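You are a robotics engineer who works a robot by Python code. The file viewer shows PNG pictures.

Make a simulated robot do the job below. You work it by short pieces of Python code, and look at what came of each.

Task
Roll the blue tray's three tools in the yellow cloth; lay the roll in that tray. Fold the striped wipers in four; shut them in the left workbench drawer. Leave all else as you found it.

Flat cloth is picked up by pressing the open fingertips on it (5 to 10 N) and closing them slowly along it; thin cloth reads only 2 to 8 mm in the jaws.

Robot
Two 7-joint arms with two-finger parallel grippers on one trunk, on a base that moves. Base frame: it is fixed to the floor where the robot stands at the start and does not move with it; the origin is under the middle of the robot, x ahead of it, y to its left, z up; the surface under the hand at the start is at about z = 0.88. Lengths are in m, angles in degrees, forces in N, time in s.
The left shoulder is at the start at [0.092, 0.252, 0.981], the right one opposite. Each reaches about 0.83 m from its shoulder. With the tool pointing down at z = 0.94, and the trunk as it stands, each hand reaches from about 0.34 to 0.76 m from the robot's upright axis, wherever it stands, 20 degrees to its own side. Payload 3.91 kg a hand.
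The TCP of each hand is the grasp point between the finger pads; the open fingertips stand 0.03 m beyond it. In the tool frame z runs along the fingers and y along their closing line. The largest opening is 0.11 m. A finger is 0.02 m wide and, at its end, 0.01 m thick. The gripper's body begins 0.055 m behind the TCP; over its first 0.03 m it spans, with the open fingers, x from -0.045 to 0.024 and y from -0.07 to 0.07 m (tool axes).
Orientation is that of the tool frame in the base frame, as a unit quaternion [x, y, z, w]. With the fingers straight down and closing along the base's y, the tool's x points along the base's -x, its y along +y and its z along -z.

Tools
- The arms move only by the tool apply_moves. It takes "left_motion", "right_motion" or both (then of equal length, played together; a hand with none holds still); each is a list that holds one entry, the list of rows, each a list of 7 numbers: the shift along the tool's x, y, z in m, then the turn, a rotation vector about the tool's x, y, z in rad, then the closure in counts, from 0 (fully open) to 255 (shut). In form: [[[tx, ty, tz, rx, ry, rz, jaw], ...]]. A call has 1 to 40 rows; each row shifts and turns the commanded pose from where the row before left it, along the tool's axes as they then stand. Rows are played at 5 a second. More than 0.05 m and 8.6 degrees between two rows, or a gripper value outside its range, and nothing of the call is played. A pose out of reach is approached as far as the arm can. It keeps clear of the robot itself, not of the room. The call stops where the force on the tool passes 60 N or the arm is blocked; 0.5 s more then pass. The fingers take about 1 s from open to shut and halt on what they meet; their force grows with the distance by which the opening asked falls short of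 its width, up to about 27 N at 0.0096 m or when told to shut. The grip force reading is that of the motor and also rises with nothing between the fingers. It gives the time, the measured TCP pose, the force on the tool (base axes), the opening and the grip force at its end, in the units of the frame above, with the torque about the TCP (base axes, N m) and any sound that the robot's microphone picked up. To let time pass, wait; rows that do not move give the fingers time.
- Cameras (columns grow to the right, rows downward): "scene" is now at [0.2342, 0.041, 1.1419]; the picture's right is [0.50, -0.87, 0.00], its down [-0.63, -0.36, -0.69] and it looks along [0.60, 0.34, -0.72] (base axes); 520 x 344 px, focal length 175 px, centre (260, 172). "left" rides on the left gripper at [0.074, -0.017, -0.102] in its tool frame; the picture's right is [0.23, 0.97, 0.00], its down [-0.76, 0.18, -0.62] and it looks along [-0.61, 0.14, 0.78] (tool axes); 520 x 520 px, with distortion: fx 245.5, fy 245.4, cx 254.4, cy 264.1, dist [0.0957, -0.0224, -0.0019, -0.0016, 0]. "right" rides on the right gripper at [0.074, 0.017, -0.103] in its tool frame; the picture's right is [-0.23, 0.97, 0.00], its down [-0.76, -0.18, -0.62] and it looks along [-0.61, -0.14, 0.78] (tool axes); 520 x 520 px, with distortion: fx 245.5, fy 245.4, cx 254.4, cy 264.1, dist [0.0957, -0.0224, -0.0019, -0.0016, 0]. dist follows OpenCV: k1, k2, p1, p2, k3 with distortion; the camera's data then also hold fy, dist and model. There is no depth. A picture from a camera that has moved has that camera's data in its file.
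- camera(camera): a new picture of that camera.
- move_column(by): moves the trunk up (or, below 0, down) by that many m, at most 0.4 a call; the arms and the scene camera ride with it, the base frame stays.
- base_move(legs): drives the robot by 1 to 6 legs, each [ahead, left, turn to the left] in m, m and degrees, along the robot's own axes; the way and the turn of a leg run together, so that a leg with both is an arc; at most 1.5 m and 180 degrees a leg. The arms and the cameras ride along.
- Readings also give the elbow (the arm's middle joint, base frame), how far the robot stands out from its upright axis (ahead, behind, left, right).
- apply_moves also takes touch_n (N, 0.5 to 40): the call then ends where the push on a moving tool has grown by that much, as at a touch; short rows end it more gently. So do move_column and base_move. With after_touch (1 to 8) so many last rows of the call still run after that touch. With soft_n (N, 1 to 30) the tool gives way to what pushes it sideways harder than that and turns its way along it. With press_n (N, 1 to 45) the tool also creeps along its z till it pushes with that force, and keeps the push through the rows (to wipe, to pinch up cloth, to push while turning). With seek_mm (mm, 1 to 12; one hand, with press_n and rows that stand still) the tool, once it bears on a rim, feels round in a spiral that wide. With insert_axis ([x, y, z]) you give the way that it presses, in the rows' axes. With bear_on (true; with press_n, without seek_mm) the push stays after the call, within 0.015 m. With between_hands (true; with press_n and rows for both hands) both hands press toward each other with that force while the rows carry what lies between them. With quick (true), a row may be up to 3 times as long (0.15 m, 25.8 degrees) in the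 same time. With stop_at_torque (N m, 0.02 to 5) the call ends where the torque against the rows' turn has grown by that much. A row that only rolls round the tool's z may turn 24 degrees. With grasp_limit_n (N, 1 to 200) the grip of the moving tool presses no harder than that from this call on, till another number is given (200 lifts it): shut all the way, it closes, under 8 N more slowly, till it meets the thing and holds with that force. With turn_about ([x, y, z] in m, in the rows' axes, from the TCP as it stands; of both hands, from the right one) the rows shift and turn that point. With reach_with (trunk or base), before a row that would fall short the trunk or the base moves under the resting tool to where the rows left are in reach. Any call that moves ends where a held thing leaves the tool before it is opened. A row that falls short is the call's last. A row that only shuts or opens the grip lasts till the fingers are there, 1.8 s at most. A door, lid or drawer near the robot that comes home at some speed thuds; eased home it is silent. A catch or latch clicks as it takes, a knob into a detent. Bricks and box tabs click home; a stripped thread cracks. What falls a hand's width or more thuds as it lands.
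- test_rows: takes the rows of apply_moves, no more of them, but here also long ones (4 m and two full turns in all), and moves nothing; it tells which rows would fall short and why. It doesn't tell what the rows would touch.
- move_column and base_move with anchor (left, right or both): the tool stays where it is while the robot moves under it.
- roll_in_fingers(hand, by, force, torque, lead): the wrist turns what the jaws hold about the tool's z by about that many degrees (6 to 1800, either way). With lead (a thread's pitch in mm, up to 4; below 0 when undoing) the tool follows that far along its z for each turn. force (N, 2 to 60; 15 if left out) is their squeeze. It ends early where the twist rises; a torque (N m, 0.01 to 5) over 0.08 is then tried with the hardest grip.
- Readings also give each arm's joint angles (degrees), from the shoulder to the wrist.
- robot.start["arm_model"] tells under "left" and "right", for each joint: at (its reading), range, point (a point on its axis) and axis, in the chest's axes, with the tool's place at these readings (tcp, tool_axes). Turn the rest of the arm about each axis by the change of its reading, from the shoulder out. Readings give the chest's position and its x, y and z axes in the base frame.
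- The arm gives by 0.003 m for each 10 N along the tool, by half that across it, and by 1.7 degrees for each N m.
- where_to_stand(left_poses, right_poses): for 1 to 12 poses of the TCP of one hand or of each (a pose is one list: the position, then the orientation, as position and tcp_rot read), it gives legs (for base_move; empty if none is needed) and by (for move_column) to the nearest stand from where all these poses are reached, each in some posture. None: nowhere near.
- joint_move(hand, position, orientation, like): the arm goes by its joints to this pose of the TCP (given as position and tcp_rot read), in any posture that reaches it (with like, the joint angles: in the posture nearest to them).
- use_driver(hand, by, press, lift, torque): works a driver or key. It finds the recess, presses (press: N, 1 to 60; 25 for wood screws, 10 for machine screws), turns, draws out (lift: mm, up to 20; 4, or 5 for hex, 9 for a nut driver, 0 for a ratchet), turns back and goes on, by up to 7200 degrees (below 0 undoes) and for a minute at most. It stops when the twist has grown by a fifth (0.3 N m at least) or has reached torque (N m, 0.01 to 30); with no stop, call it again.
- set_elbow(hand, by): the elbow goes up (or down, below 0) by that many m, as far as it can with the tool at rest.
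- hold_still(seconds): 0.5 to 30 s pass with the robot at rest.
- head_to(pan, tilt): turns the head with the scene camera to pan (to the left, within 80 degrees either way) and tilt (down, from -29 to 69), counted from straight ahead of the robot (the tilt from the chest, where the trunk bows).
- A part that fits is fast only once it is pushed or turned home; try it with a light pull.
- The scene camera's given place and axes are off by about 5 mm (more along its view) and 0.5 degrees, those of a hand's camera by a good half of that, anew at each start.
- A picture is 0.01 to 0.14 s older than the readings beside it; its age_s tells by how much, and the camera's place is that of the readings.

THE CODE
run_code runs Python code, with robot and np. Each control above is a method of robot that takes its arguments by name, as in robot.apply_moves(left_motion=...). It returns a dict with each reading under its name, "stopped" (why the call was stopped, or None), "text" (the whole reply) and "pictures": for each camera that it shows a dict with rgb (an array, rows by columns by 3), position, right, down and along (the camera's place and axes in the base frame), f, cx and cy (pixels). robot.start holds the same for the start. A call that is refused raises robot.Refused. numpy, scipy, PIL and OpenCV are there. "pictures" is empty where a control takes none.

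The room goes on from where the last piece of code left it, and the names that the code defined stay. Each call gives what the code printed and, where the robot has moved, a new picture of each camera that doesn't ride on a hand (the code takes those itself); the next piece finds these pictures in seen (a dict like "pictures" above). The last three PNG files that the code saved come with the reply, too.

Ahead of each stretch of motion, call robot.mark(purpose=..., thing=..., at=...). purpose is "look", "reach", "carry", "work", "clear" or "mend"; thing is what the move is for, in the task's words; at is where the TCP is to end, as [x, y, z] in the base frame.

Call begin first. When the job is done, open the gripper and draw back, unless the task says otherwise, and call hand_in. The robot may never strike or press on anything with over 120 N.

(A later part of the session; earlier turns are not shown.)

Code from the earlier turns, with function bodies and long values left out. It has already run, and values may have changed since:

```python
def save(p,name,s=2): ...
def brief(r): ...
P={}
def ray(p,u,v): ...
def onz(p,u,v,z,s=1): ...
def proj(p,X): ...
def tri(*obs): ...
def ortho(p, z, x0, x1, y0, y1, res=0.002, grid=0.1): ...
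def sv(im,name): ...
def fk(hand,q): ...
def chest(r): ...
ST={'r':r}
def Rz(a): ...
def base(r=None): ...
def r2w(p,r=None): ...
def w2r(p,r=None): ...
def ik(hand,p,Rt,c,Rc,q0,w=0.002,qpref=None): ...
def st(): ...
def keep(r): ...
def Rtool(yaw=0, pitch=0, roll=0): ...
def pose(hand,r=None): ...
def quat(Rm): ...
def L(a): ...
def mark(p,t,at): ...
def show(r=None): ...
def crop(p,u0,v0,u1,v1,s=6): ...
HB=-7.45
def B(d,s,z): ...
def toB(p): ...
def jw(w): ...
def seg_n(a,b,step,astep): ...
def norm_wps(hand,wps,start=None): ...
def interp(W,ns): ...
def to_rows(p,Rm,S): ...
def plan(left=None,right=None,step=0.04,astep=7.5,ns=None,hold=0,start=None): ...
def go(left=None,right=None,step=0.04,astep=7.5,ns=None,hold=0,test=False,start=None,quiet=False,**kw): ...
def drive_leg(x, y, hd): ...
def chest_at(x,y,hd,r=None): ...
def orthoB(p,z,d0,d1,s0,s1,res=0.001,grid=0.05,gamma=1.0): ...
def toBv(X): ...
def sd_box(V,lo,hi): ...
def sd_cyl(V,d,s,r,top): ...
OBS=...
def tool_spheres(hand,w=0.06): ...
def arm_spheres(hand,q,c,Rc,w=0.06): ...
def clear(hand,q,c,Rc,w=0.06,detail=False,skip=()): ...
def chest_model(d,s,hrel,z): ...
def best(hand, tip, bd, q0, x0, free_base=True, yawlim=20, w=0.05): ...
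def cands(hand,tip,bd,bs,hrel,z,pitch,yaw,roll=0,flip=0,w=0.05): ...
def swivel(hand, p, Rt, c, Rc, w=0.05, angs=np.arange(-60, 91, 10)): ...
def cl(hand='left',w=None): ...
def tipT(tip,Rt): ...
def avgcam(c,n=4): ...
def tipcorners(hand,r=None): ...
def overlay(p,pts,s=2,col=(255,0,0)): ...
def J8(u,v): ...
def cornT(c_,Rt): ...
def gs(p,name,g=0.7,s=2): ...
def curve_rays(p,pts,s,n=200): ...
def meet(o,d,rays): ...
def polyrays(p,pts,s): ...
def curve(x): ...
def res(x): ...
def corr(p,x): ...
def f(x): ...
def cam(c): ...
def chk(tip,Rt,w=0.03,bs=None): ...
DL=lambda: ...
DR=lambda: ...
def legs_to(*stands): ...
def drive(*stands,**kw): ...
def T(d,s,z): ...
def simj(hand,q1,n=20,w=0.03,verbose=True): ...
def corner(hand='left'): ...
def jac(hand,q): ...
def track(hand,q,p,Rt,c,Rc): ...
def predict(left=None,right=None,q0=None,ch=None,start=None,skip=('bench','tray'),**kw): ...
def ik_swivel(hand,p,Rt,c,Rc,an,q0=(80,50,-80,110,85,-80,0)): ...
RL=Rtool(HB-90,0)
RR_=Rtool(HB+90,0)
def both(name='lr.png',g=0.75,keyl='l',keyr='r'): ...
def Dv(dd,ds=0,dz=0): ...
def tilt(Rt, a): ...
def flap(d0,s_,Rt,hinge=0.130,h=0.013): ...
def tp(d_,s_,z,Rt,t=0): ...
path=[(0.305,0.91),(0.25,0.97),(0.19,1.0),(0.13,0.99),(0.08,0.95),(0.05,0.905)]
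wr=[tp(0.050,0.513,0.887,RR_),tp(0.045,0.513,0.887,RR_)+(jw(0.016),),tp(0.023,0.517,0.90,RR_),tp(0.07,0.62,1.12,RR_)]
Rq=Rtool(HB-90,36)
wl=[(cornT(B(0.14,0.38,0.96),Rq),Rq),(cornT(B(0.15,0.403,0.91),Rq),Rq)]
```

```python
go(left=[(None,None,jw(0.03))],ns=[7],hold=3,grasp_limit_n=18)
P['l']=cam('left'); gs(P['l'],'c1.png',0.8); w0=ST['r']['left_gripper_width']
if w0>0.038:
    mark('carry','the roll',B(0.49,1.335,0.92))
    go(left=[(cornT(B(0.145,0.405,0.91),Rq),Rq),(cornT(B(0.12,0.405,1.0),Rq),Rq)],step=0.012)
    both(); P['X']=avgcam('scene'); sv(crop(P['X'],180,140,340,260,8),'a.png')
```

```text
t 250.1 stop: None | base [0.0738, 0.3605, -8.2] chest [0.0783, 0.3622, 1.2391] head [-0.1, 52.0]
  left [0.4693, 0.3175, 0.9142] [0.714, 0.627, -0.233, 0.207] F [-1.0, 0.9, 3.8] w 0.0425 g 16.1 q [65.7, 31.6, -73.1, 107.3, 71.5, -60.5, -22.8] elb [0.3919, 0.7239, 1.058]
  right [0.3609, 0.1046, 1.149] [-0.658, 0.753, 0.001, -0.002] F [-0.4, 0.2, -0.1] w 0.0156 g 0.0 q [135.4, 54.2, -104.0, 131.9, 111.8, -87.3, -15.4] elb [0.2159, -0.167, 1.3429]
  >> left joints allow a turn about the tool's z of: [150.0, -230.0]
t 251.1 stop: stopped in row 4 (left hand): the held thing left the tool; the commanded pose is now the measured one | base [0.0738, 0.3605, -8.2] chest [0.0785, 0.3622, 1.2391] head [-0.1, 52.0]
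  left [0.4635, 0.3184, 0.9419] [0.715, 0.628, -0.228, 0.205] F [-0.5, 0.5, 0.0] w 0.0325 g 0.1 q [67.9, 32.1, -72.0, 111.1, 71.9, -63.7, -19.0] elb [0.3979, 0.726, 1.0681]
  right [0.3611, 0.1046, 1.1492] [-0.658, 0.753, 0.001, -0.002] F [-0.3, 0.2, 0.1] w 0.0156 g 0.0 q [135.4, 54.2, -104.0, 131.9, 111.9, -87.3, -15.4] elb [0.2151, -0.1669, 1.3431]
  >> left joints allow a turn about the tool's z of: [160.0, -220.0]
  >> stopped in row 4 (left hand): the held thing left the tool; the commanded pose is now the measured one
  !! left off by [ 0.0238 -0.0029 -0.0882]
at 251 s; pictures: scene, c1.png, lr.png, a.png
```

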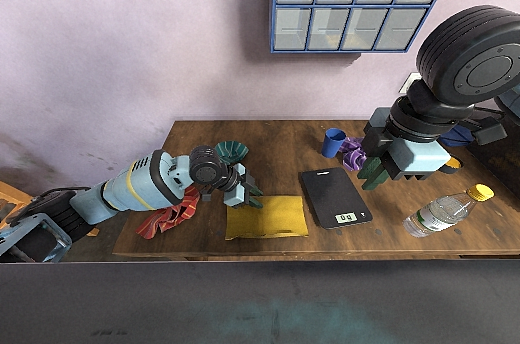

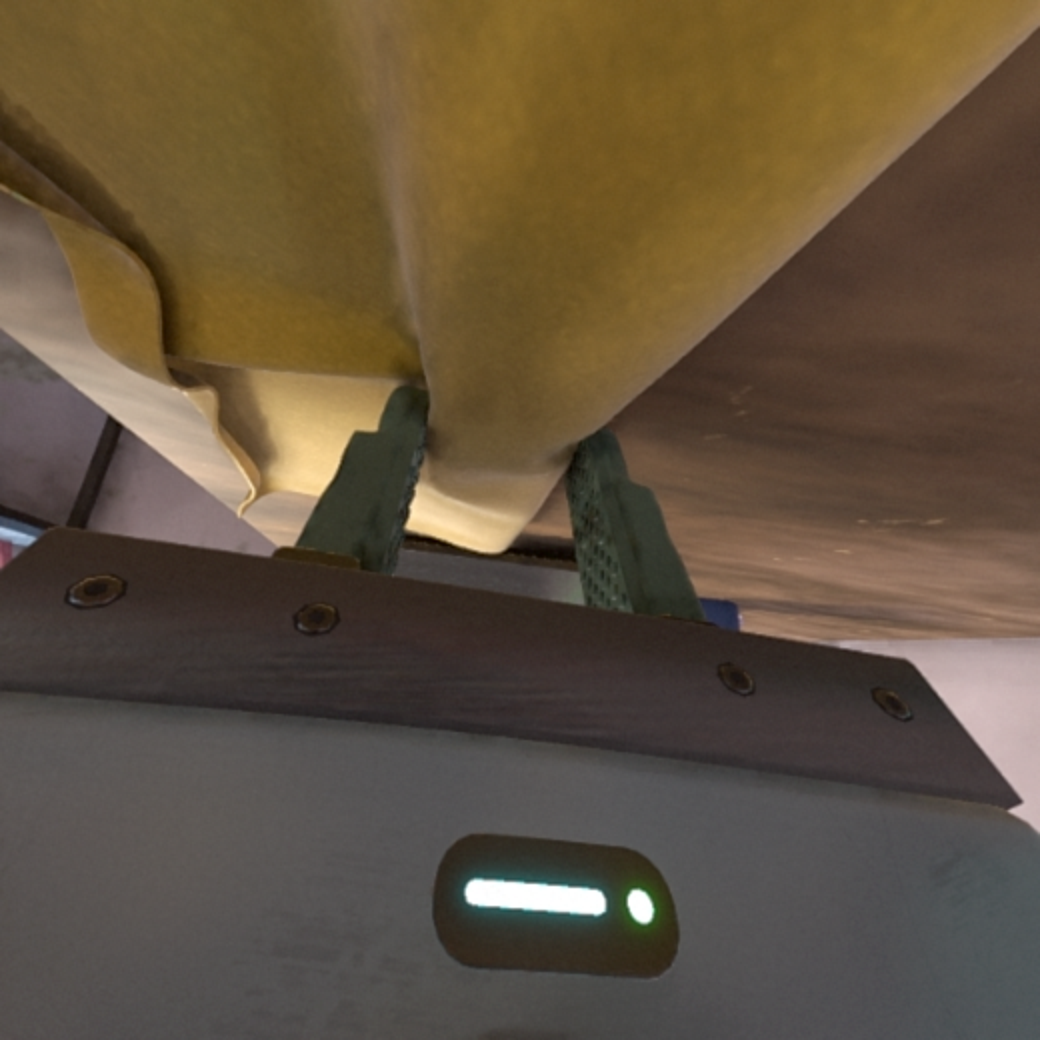

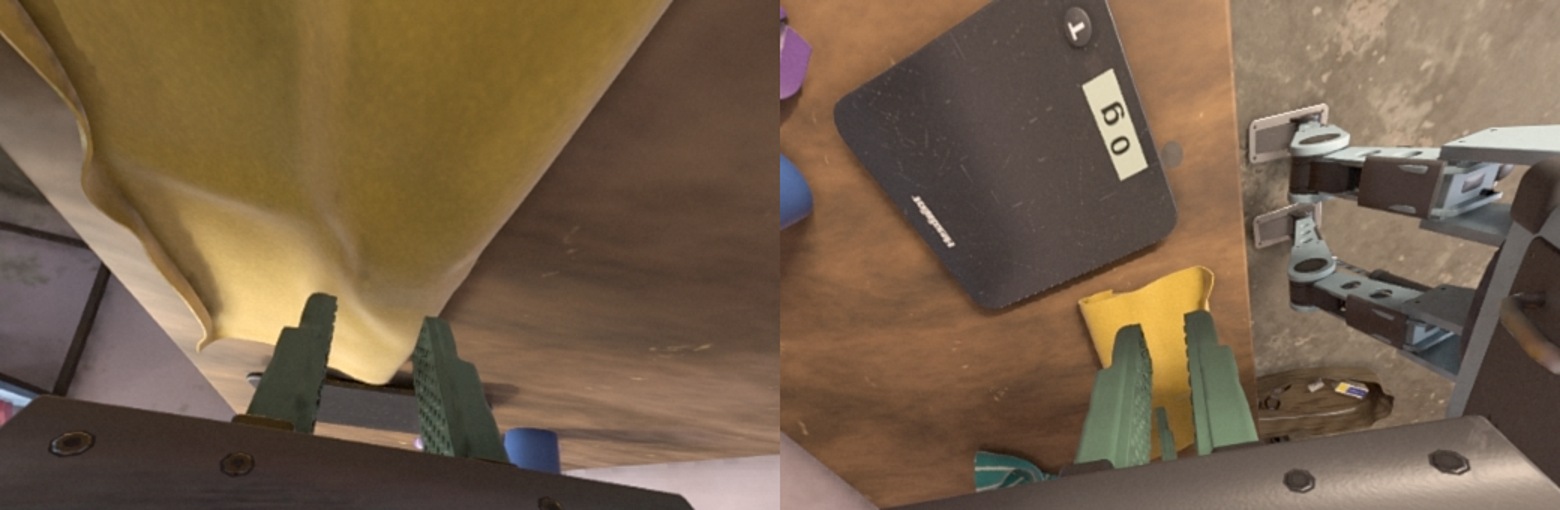

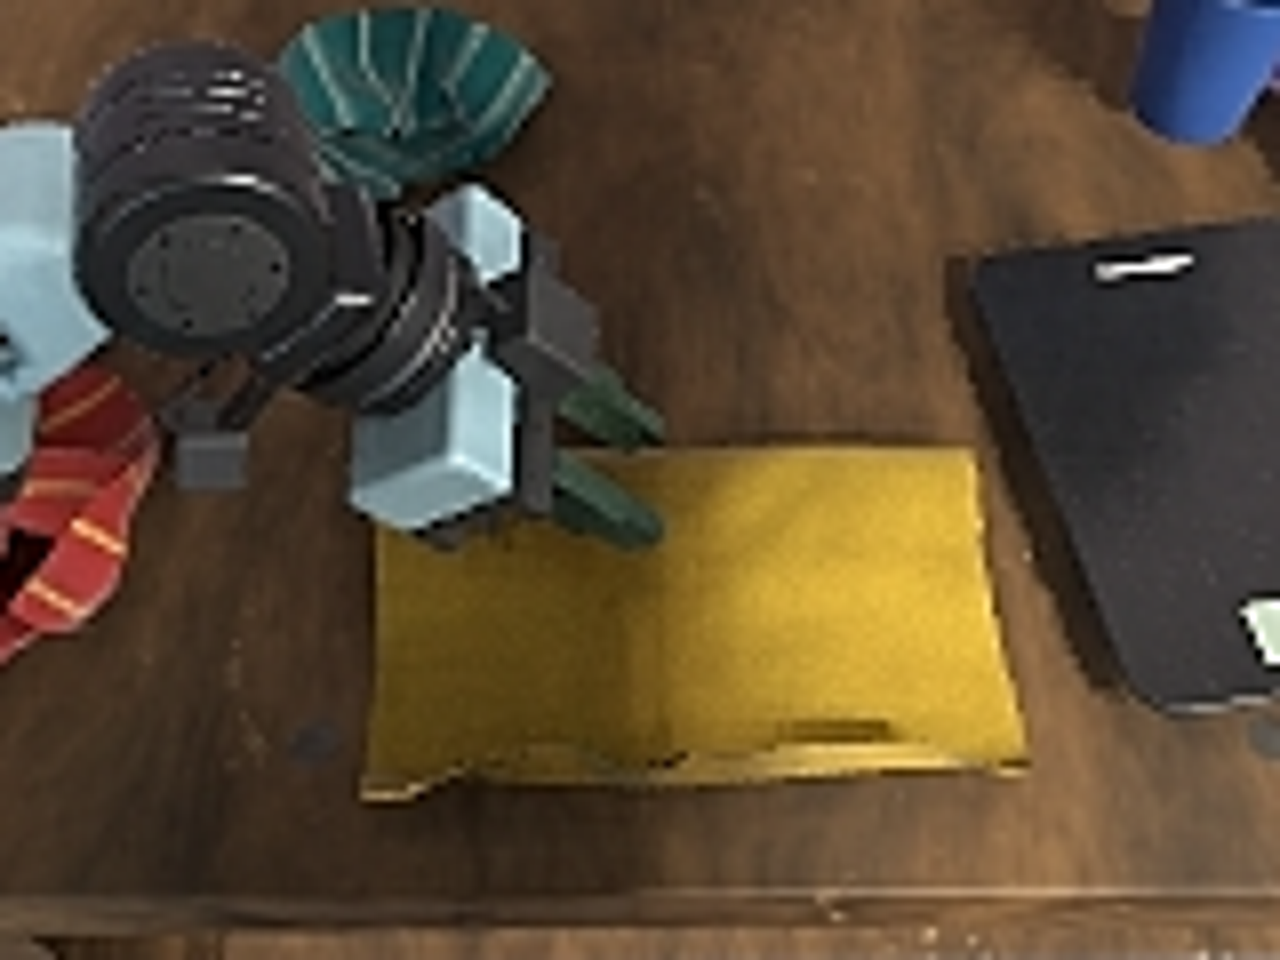

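```python
OBS['tray']=lambda V:sd_box(V,(0.415,1.2,0.5),(0.58,1.53,0.895))
for bd,bs in ((-0.265,1.05),(-0.25,1.05),(-0.25,1.0)):
  c2,Rc2=chest_model(bd,bs,-87,1.24)
  for pit in (10,15,20,25):
    out=[]
    for d_,z,roll in ((0.49,0.888,-4),(0.50,0.888,-4),(0.545,0.965,8)):
        Rt=Rtool(HB-88,pit,roll); o_=swivel('left',tipT(B(d_,1.322,z),Rt),Rt,c2,Rc2,0.05,angs=[0,10,20,30,40,50])
        b=max(o_,key=lambda t:t[1]) if o_ else None; out.append((int(b[0]),round(float(b[1]),3),b[2],[round(float(t[1]),3) for t in o_]) if b else None)
    print(bd,bs,pit); [print('    ',x) for x in out]
```

```text
-0.265 1.05 10
     (10, 0.006, ('oven', 19), [0.005, 0.006, 0.005, 0.003, 0.002, -0.0])
     (10, 0.011, ('oven', 19), [0.01, 0.011, 0.01, 0.009, 0.007, 0.004])
     (0, 0.016, ('wall', 4), [0.016, 0.016, 0.016, 0.016, 0.016, 0.016])
-0.265 1.05 15
     (10, 0.017, ('oven', 19), [0.017, 0.017, 0.016, 0.014, 0.011, 0.008])
     (10, 0.021, ('oven', 19), [0.02, 0.021, 0.02, 0.018, 0.016, 0.013])
     (0, 0.017, ('wall', 4), [0.017, 0.017, 0.017, 0.017, 0.017, 0.017])
-0.265 1.05 20
     (10, 0.029, ('oven', 6), [0.022, 0.029, 0.028, 0.026, 0.022, 0.018])
     (10, 0.032, ('oven', 19), [0.024, 0.032, 0.031, 0.029, 0.026, 0.023])
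     (0, 0.017, ('wall', 4), [0.017, 0.017, 0.017, 0.017, 0.017, 0.017])
-0.265 1.05 25
     (10, 0.029, ('oven', 6), [0.016, 0.029, 0.029, 0.029, 0.029, 0.029])
     (10, 0.039, ('oven', 6), [0.017, 0.039, 0.039, 0.039, 0.038, 0.034])
     (0, 0.017, ('wall', 4), [0.017, 0.017, 0.017, 0.017, 0.017, 0.017])
-0.25 1.05 10
     (10, 0.011, ('oven', 19), [0.01, 0.011, 0.01, 0.008, 0.006, 0.004])
     (10, 0.016, ('oven', 19), [0.015, 0.016, 0.015, 0.014, 0.012, 0.01])
     (0, 0.016, ('wall', 4), [0.016, 0.016, 0.016, 0.016, 0.016, 0.016])
-0.25 1.05 15
     (10, 0.021, ('oven', 19), [0.021, 0.021, 0.02, 0.018, 0.015, 0.012])
     (10, 0.026, ('oven', 19), [0.025, 0.026, 0.025, 0.023, 0.02, 0.017])
     (0, 0.017, ('wall', 4), [0.017, 0.017, 0.017, 0.017, 0.017, 0.017])
-0.25 1.05 20
     (10, 0.029, ('oven', 6), [0.018, 0.029, 0.029, 0.029, 0.026, 0.022])
     (10, 0.037, ('oven', 19), [0.019, 0.037, 0.036, 0.034, 0.031, 0.027])
     (0, 0.017, ('wall', 4), [0.017, 0.017, 0.017, 0.017, 0.017, 0.017])
-0.25 1.05 25
     (10, 0.029, ('oven', 6), [0.013, 0.029, 0.029, 0.029, 0.029, 0.029])
     (10, 0.039, ('oven', 6), [0.013, 0.039, 0.039, 0.039, 0.039, 0.038])
     (0, 0.017, ('wall', 4), [0.017, 0.017, 0.017, 0.017, 0.017, 0.017])
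-0.25 1.0 10
     (10, 0.01, ('oven', 19), [0.01, 0.01, 0.009, 0.008, 0.006, 0.003])
     (10, 0.015, ('oven', 19), [0.015, 0.015, 0.014, 0.013, 0.011, 0.009])
     (0, 0.016, ('wall', 4), [0.016, 0.016, 0.016, 0.016, 0.016, 0.016])
-0.25 1.0 15
     (0, 0.022, ('oven', 19), [0.022, 0.022, 0.021, 0.019, 0.016, 0.012])
     (10, 0.026, ('oven', 19), [0.026, 0.026, 0.025, 0.023, 0.021, 0.017])
     (0, 0.017, ('wall', 4), [0.017, 0.017, 0.017, 0.017, 0.017, 0.017])
-0.25 1.0 20
     (10, 0.029, ('oven', 6), [0.017, 0.029, 0.029, 0.029, 0.028, 0.024])
     (10, 0.038, ('oven', 19), [0.018, 0.038, 0.037, 0.035, 0.032, 0.028])
     (0, 0.017, ('wall', 4), [0.017, 0.017, 0.017, 0.017, 0.017, 0.017])
-0.25 1.0 25
     (10, 0.029, ('oven', 6), [0.012, 0.029, 0.029, 0.029, 0.029, 0.029])
     (20, 0.039, ('oven', 6), [0.013, 0.037, 0.039, 0.039, 0.039, 0.039])
     (0, 0.017, ('wall', 4), [0.017, 0.017, 0.017, 0.017, 0.017, 0.017])
at 251 s; pictures: none, as the robot has not moved
```

```python
Rq=Rtool(HB-90,4)
mark('mend','the roll',tipT(B(0.15,0.405,0.881),Rq))
go(left=[(tipT(B(0.149,0.405,0.92),Rtool(HB-90,18)),Rtool(HB-90,18),jw(0.072)),(tipT(B(0.149,0.405,0.905),Rq),Rq),(tipT(B(0.149,0.405,0.888),Rq),Rq)],ns=[3,2,2],quiet=True)
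P['l']=cam('left'); gs(P['l'],'c1.png',0.8)
go(left=[(None,None),(None,None,255)],ns=[6,14],hold=2,press_n=7,grasp_limit_n=200); cl()
P['l']=cam('left'); gs(P['l'],'left.png',0.8)
```

```text
t 258.8 stop: None | base [0.0738, 0.3606, -8.2] chest [0.0783, 0.3622, 1.2393] head [-0.1, 52.0]
  left [0.4677, 0.3087, 0.9088] [0.751, 0.659, -0.028, 0.025] F [5.3, 0.3, 9.3] w 0.0427 g 26.5 q [78.3, 15.9, -83.8, 98.8, 66.4, -88.3, -8.6] elb [0.4371, 0.63, 1.0969]
  right [0.3606, 0.1047, 1.1493] [-0.658, 0.753, 0.001, -0.002] F [-0.2, 0.1, 0.3] w 0.0156 g 0.0 q [135.4, 54.2, -104.0, 131.9, 111.9, -87.3, -15.4] elb [0.2151, -0.167, 1.3432]
  >> left joints allow a turn about the tool's z of: [170.0, -200.0]
  !! left off by [ 0.0001 -0.0014 -0.0086]
  TCP [0.1494 0.4043 0.9088] elb [0.0774 0.0897 1.0969] base [-0.2479  0.404   0.    ] -0.7 {'bench': (0.032, 16)}
at 259 s; pictures: scene, c1.png, left.png
```

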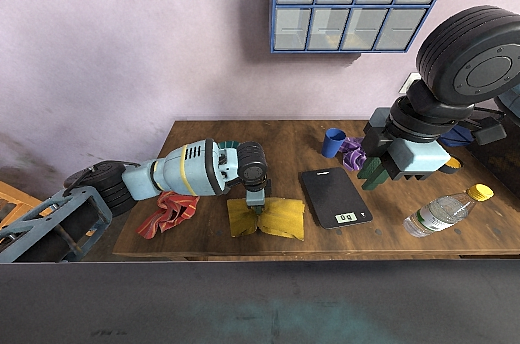

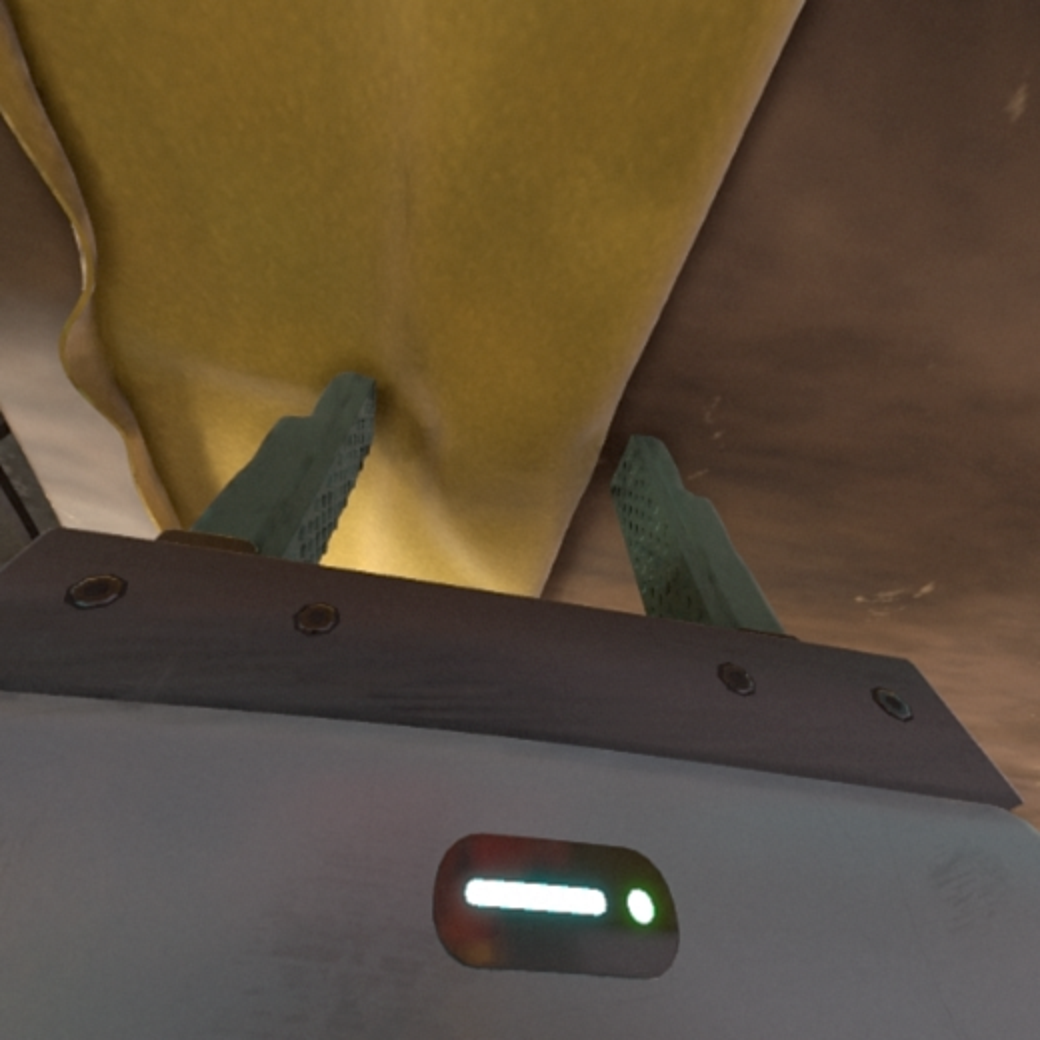

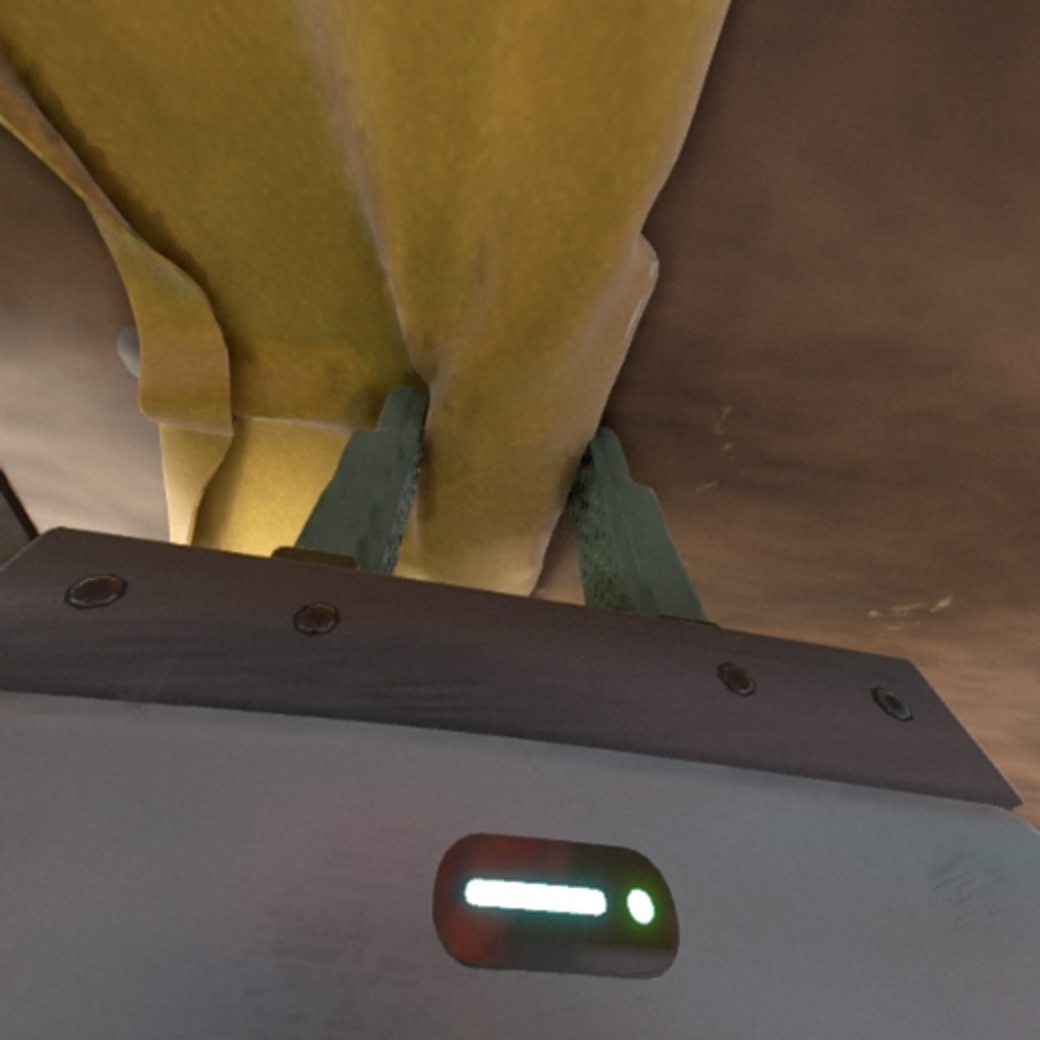

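```python
mark('carry','the roll',B(0.49,1.32,0.92))
go(left=[(tipT(B(0.148,0.405,0.90),Rq),Rq),(tipT(B(0.13,0.405,1.0),Rq),Rq)],step=0.008,ns=[4,8])
both(); P['X']=avgcam('scene'); sv(crop(P['X'],180,140,340,260,8),'a.png'); gs(P['l'],'left.png',0.8)
```

```text
t 263.1 stop: None | base [0.0738, 0.3605, -8.2] chest [0.0788, 0.362, 1.2394] head [-0.1, 52.0]
  left [0.4484, 0.3132, 1.026] [0.751, 0.66, -0.024, 0.021] F [-2.1, 0.4, -2.6] w 0.0425 g 26.8 q [86.9, 15.6, -75.3, 107.9, 77.4, -100.5, -0.8] elb [0.455, 0.6261, 1.1469]
  right [0.3612, 0.1045, 1.149] [-0.658, 0.753, 0.001, -0.002] F [-0.2, 0.3, 0.4] w 0.0156 g 0.0 q [135.4, 54.2, -104.0, 131.9, 111.9, -87.3, -15.4] elb [0.2159, -0.167, 1.3428]
  >> left joints allow a turn about the tool's z of: [170.0, -170.0]
at 265 s; pictures: scene, lr.png, a.png, left.png
```

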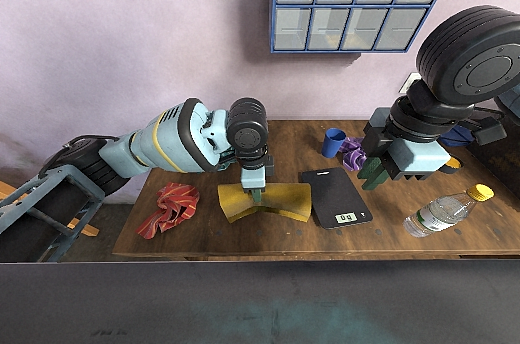

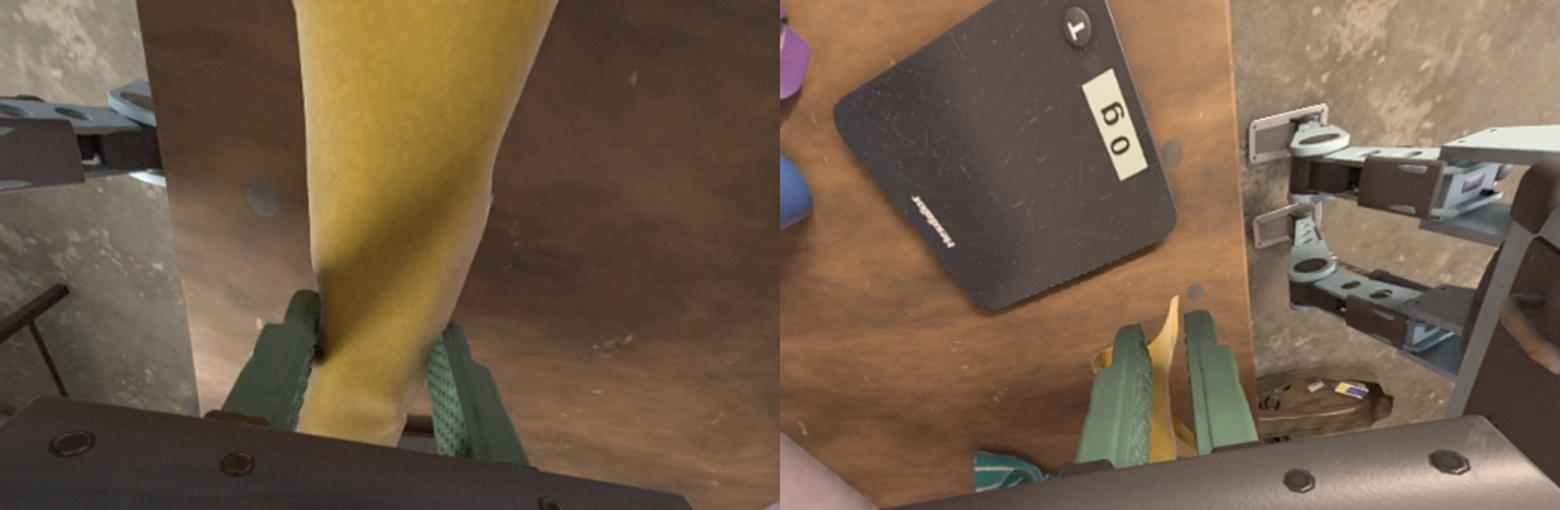

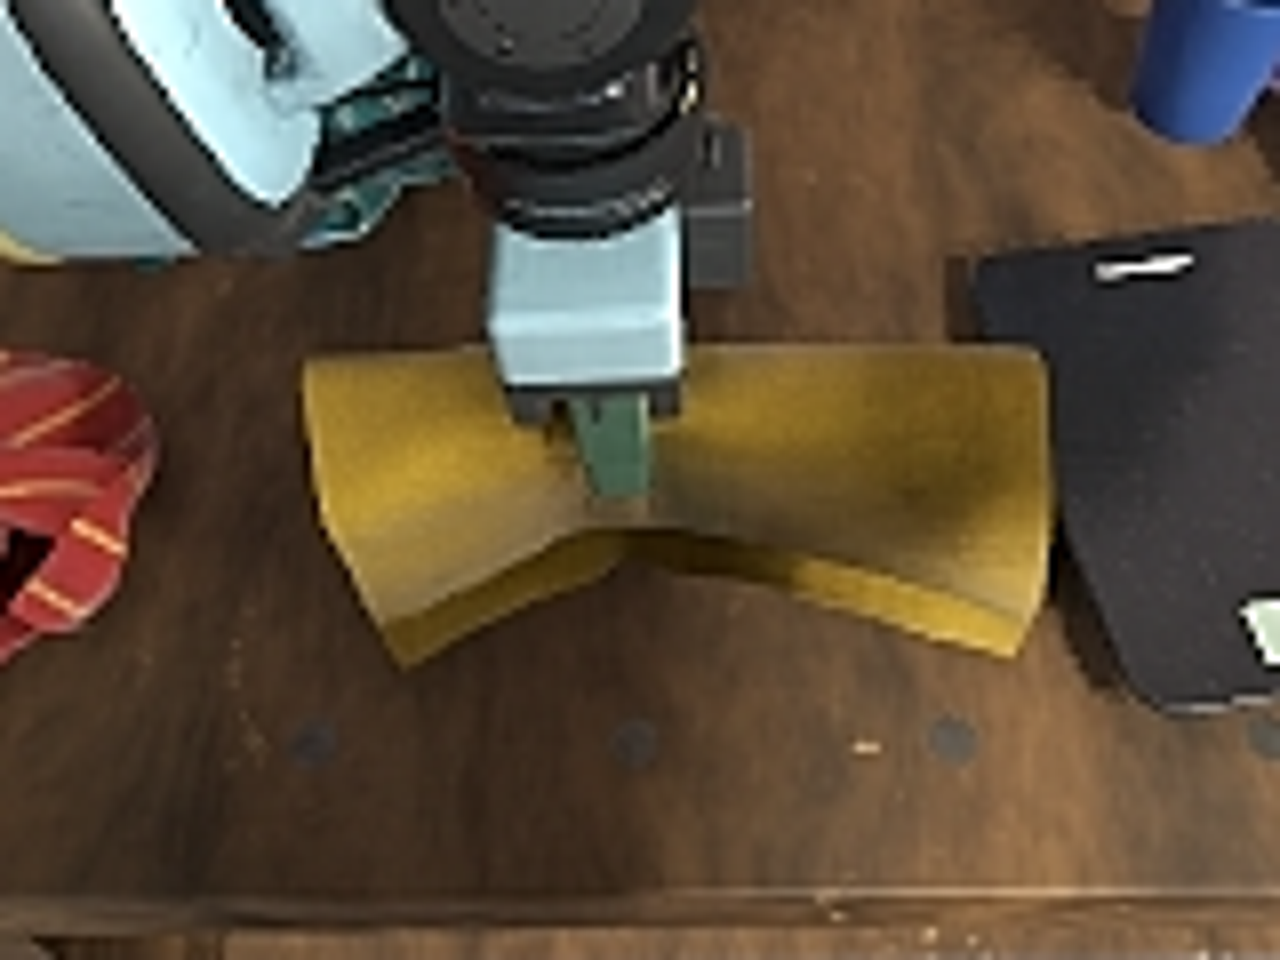

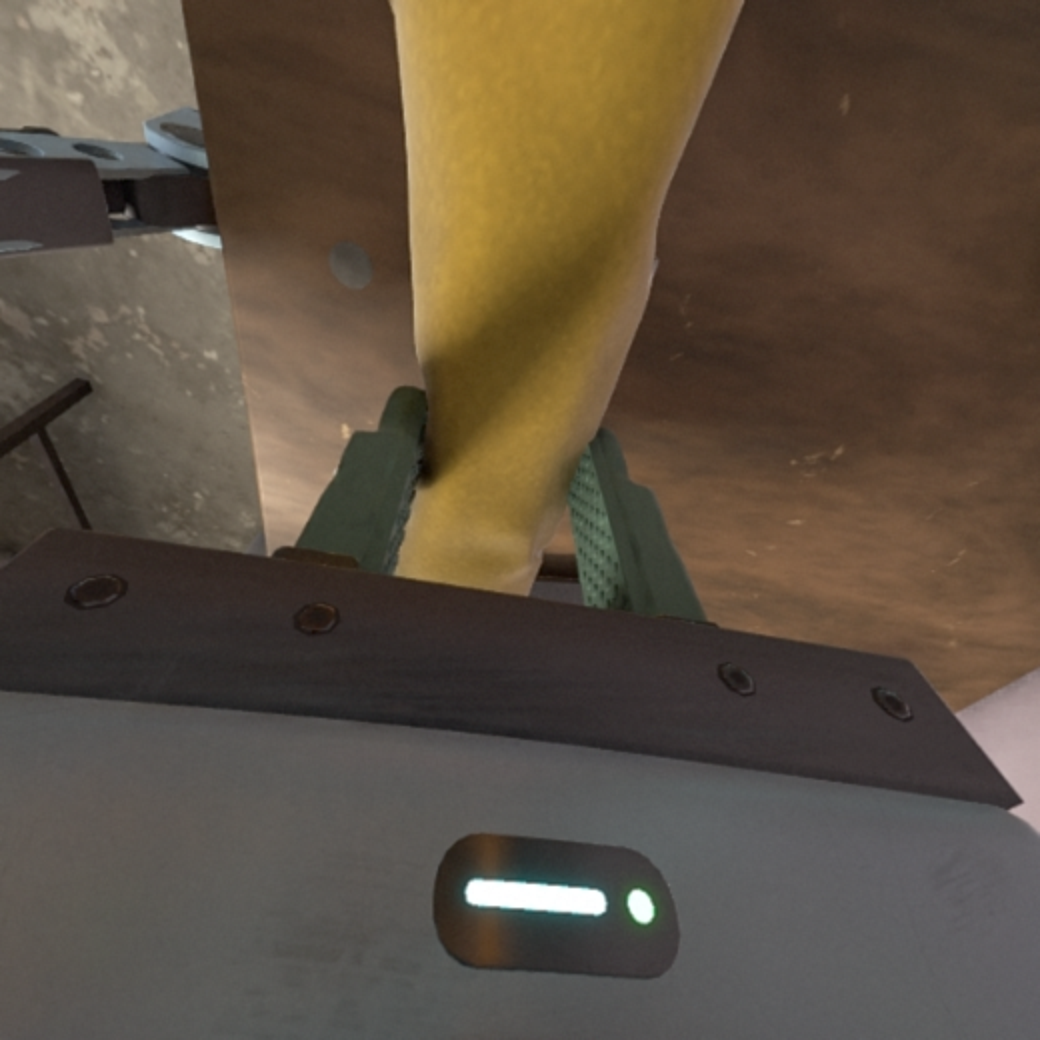

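```python
X,e=tri((P['r'],1175-780,296,1.5),(P['X'],180*8+1015,140*8+657,8)); print('tail right corner',toB(X),e)
p,Rt=pose('left'); print('tips',toB(p+0.03*Rt[:,2]))
sv(crop(P['r'],190,170,330,320,7),'c1.png')
print(ST['r']['left_ft_torque'])
# carry pose in the robot frame, then the swing to the side at the tray stand
o,Rb,h=base()
pc=r2w((0.37,0.22,1.27)); Rcar=Rtool(h-55,4)
o_=predict(left=[(B(0.13,0.38,1.15),Rq),(pc,Rcar)],right=[(T(0.07,0.64,1.16),RR_),(T(0.07,0.66,1.19),RR_)])
c2,Rc2=chest_model(-0.255,1.04,-87,1.239); pp,RRr,_=fk('left',o_['left']); st_={'left':(c2+Rc2@pp,Rc2@RRr)}; print(toB(st_['left'][0]))
R16=Rtool(HB-88,15)
w2=[(B(0.25,1.27,1.29),Rtool(HB-110,8)),(B(0.50,1.24,1.27),R16),(tipT(B(0.52,1.28,1.08),R16),R16),(tipT(B(0.545,1.322,0.965),Rtool(HB-88,15,8)),Rtool(HB-88,15,8)),(tipT(B(0.49,1.322,0.895),Rtool(HB-88,15,-4)),Rtool(HB-88,15,-4))]
for k in range(2,6): predict(left=w2[:k],q0=o_,ch=(c2,Rc2),start=st_)
```

```text
tail right corner [0.0777 0.5446 0.9021] [0.0014, 0.0014]
tips [0.1297 0.4043 0.9961]
[-0.01, -0.03, 0.0]
  pred left q [ 116.   46.  -64.  112.  113. -115.   18.] elb [ 0.021 -0.07   1.302] clear (0.254, {}) err 0.0 limit (0, 6) minj6 103
  pred right q [ 143.   59. -100.  126.  120.  -98.  -23.] elb [-0.074  0.927  1.353] clear (0.177, {}) err 0.0001 limit (13, 4) minj6 89
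[-0.0195  1.3997  1.2709]
  pred left q [  68.  105.  -26.   68.   96. -108.  -30.] elb [0.321 0.992 1.298] clear (0.047, {'wall': (0.047, 4)}) err 0.0489 limit (0, 6) minj6 108
  pred left q [ 77. 105. -63.  73. 104. -80. -32.] elb [0.323 0.985 1.275] clear (0.028, {'wall': (0.028, 4)}) err 0.0489 limit (0, 6) minj6 80
  pred left q [ 72.  97. -76.  69. 100. -59. -29.] elb [0.331 1.028 1.247] clear (0.017, {'oven': (0.049, 19), 'wall': (0.017, 4)}) err 0.0489 limit (0, 6) minj6 59
  pred left q [ 69.  94. -84.  68. 117. -54. -37.] elb [0.332 1.041 1.233] clear (0.017, {'oven': (0.049, 19), 'wall': (0.017, 4)}) err 0.0489 limit (0, 6) minj6 54
at 265 s; pictures: c1.png
```

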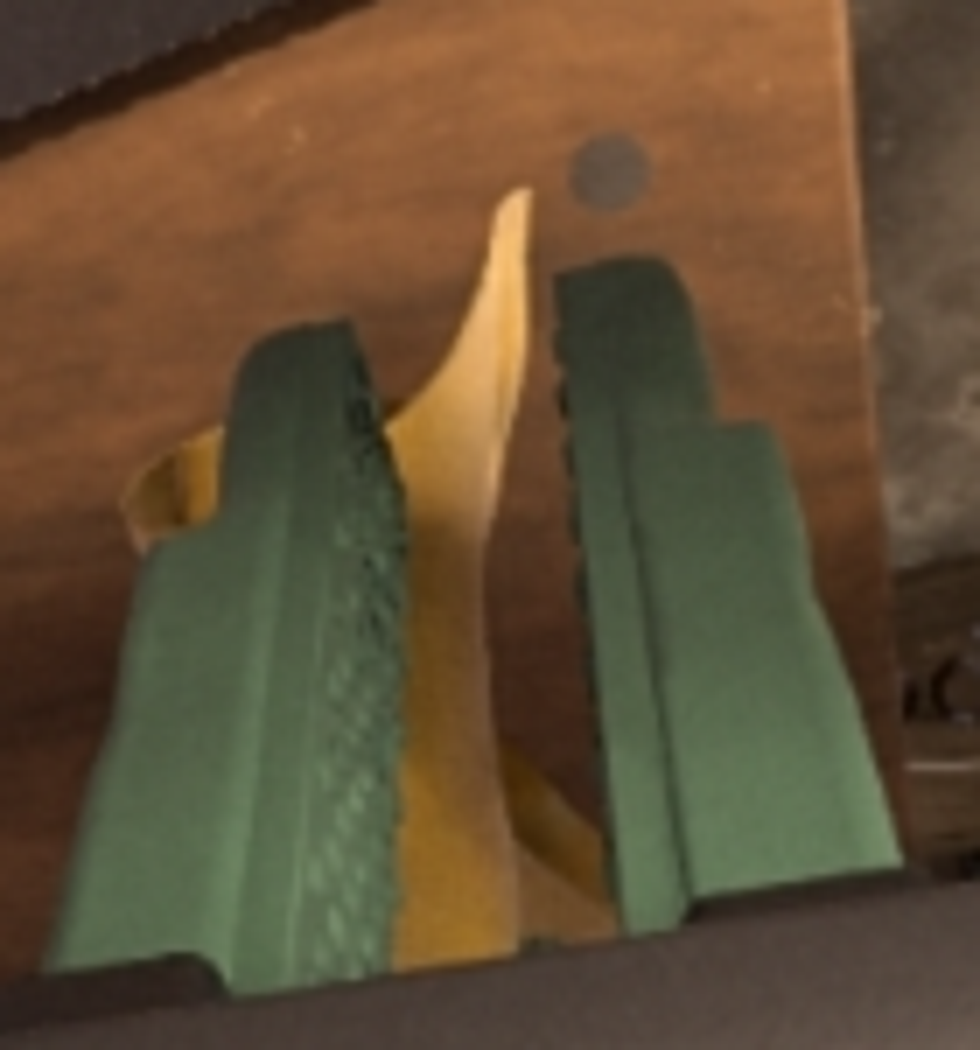

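```python
mark('work','the roll, tail underneath',tipT(B(0.115,0.40,0.884),Rq))
path=[(0.2,1.005),(0.27,1.0),(0.262,0.972),(0.225,0.945),(0.175,0.915),(0.135,0.898),(0.115,0.893)]
wl=[(tipT(B(d_,0.40,z),Rq),Rq) for d_,z in path]
o_=predict(left=wl)
go(left=wl[:2],step=0.02,hold=3,quiet=True)
go(left=wl[2:],step=0.012)
both(); P['X']=avgcam('scene'); sv(crop(P['X'],180,140,340,260,8),'a.png')
```

```text
pred left q [ 77.  18. -83. 107.  66. -92.  -3.] elb [0.073 0.079 1.093] clear (0.136, {}) err 0.0 limit (15, 6) minj6 92
t 271.4 stop: None | base [0.0738, 0.3605, -8.2] chest [0.0786, 0.3621, 1.2395] head [-0.1, 52.0]
  left [0.4345, 0.3202, 0.923] [0.751, 0.659, -0.026, 0.025] F [0.3, 0.2, -2.7] w 0.0422 g 25.4 q [77.3, 17.9, -83.1, 107.5, 65.7, -91.8, -2.7] elb [0.4339, 0.6421, 1.094]
  right [0.361, 0.1046, 1.149] [-0.658, 0.753, 0.001, -0.002] F [-0.2, 0.2, 0.3] w 0.0156 g 0.0 q [135.4, 54.2, -104.0, 131.9, 111.8, -87.3, -15.4] elb [0.2147, -0.1668, 1.3429]
  >> left joints allow a turn about the tool's z of: [170.0, -190.0]
at 273 s; pictures: scene, lr.png, a.png
```

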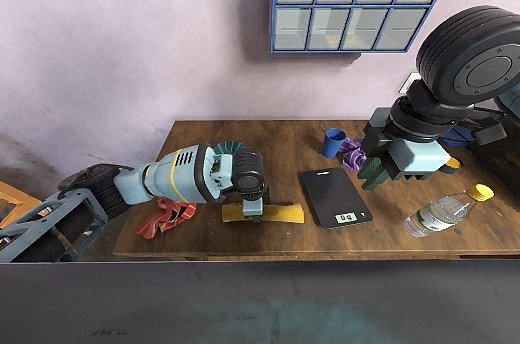

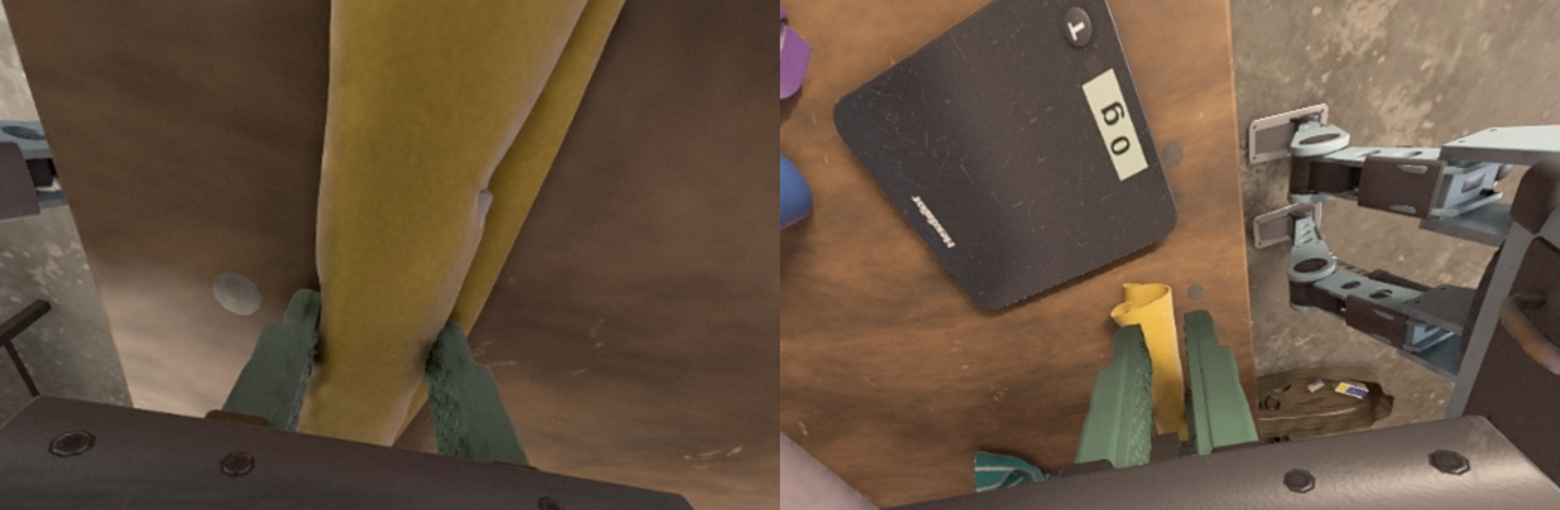

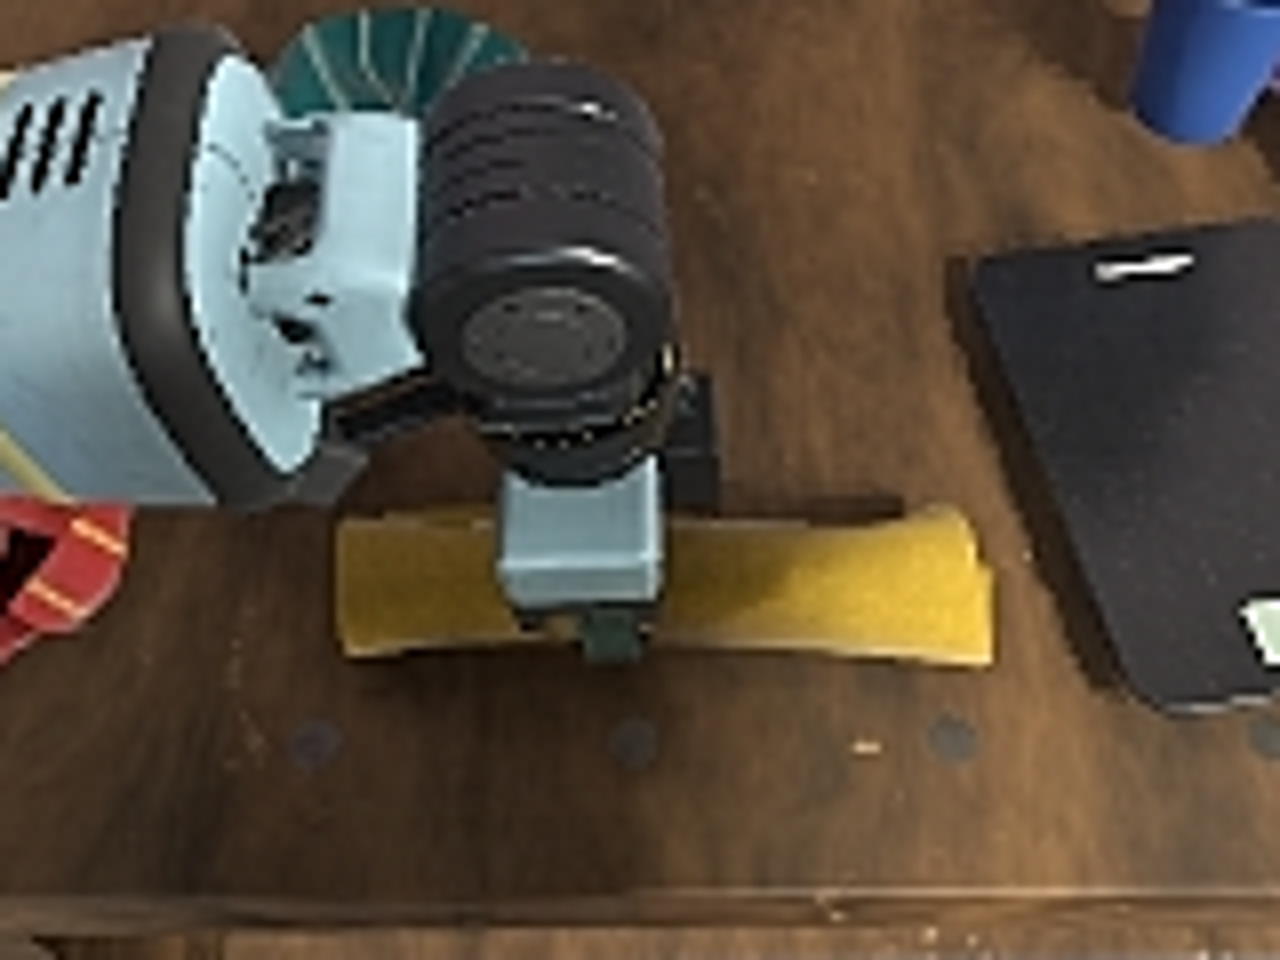

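```python
sv(np.hstack([orthoB(P['l'],0.883,0.04,0.22,0.28,0.46,0.0003,grid=0.02),orthoB(P['r'],0.883,0.04,0.22,0.42,0.6,0.0003,grid=0.02)]),'top.png')
sv(crop(avgcam('right'),200,170,300,300,8),'c1.png')
```

```text
at 276 s; pictures: top.png, c1.png
```

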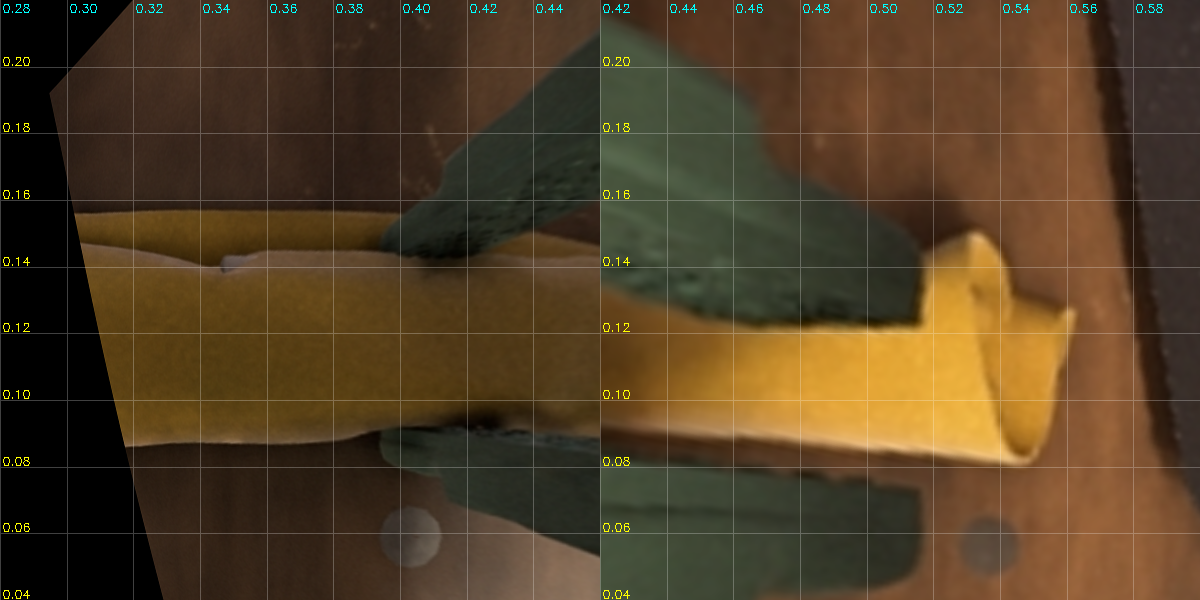

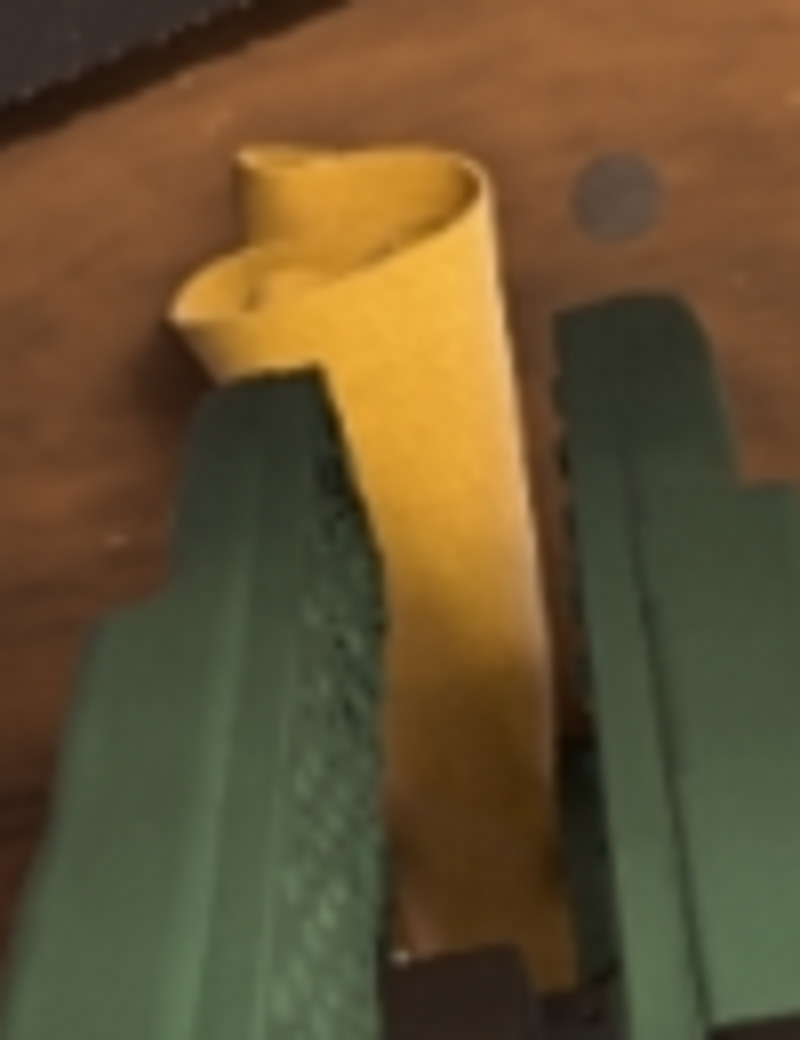

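```python
R0=Rtool(HB-90,1)
go(left=[(tipT(B(0.098,0.40,0.882),R0),R0)],step=0.005,touch_n=5)
p,Rt=pose('left'); print(toB(p+0.03*Rt[:,2]))
mark('clear','the roll',T(0.13,0.33,0.97))
go(left=[(p+[0,0,0.002],Rt,jw(0.056)),(p+[0,0,0.035],Rt),(T(0.14,0.32,0.97),RL,jw(0.03))],right=[(None,None),(T(0.1,0.58,1.06),RR_),(T(0.14,0.54,0.97),RR_,jw(0.03))],ns=[3,3,3])
both(); P['X']=avgcam('scene'); sv(crop(P['X'],180,140,340,260,8),'a.png')
sv(np.hstack([orthoB(P['l'],0.883,0.04,0.22,0.28,0.46,0.0003,grid=0.02),orthoB(P['r'],0.883,0.04,0.22,0.40,0.58,0.0003,grid=0.02)]),'top.png')
```

```text
t 279.7 stop: None | base [0.0738, 0.3605, -8.2] chest [0.0786, 0.362, 1.2395] head [-0.1, 52.0]
  left [0.4176, 0.3199, 0.9125] [0.751, 0.66, -0.007, 0.006] F [0.3, 0.1, 0.7] w 0.0418 g 24.7 q [76.7, 16.1, -85.1, 108.1, 64.5, -94.0, 0.3] elb [0.432, 0.631, 1.088]
  right [0.3611, 0.1045, 1.1489] [-0.658, 0.753, 0.001, -0.002] F [-0.1, 0.2, 0.3] w 0.0156 g 0.0 q [135.3, 54.2, -104.0, 131.9, 111.8, -87.3, -15.4] elb [0.216, -0.1669, 1.3431]
  >> left joints allow a turn about the tool's z of: [180.0, -180.0]
[0.0983 0.4003 0.8825]
t 282.4 stop: None | base [0.0738, 0.3606, -8.2] chest [0.0789, 0.3622, 1.2393] head [-0.1, 52.0]
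  left [0.4699, 0.3934, 1.0] [0.754, 0.657, 0.001, -0.001] F [-0.2, 0.3, -0.2] w 0.0303 g 0.0 q [85.2, 27.9, -77.0, 113.4, 76.5, -100.1, -7.4] elb [0.4421, 0.6971, 1.143]
  right [0.441, 0.1757, 0.9997] [-0.659, 0.752, -0.001, 0.0] F [-0.4, -0.2, -0.4] w 0.0306 g 0.1 q [116.2, 34.3, -112.8, 117.1, 92.2, -71.5, -10.0] elb [0.3239, -0.093, 1.286]
  >> left joints allow a turn about the tool's z of: [160.0, -180.0]
  >> right joints allow a turn about the tool's z of: [180.0, -160.0]
at 282 s; pictures: scene, lr.png, a.png, top.png
```

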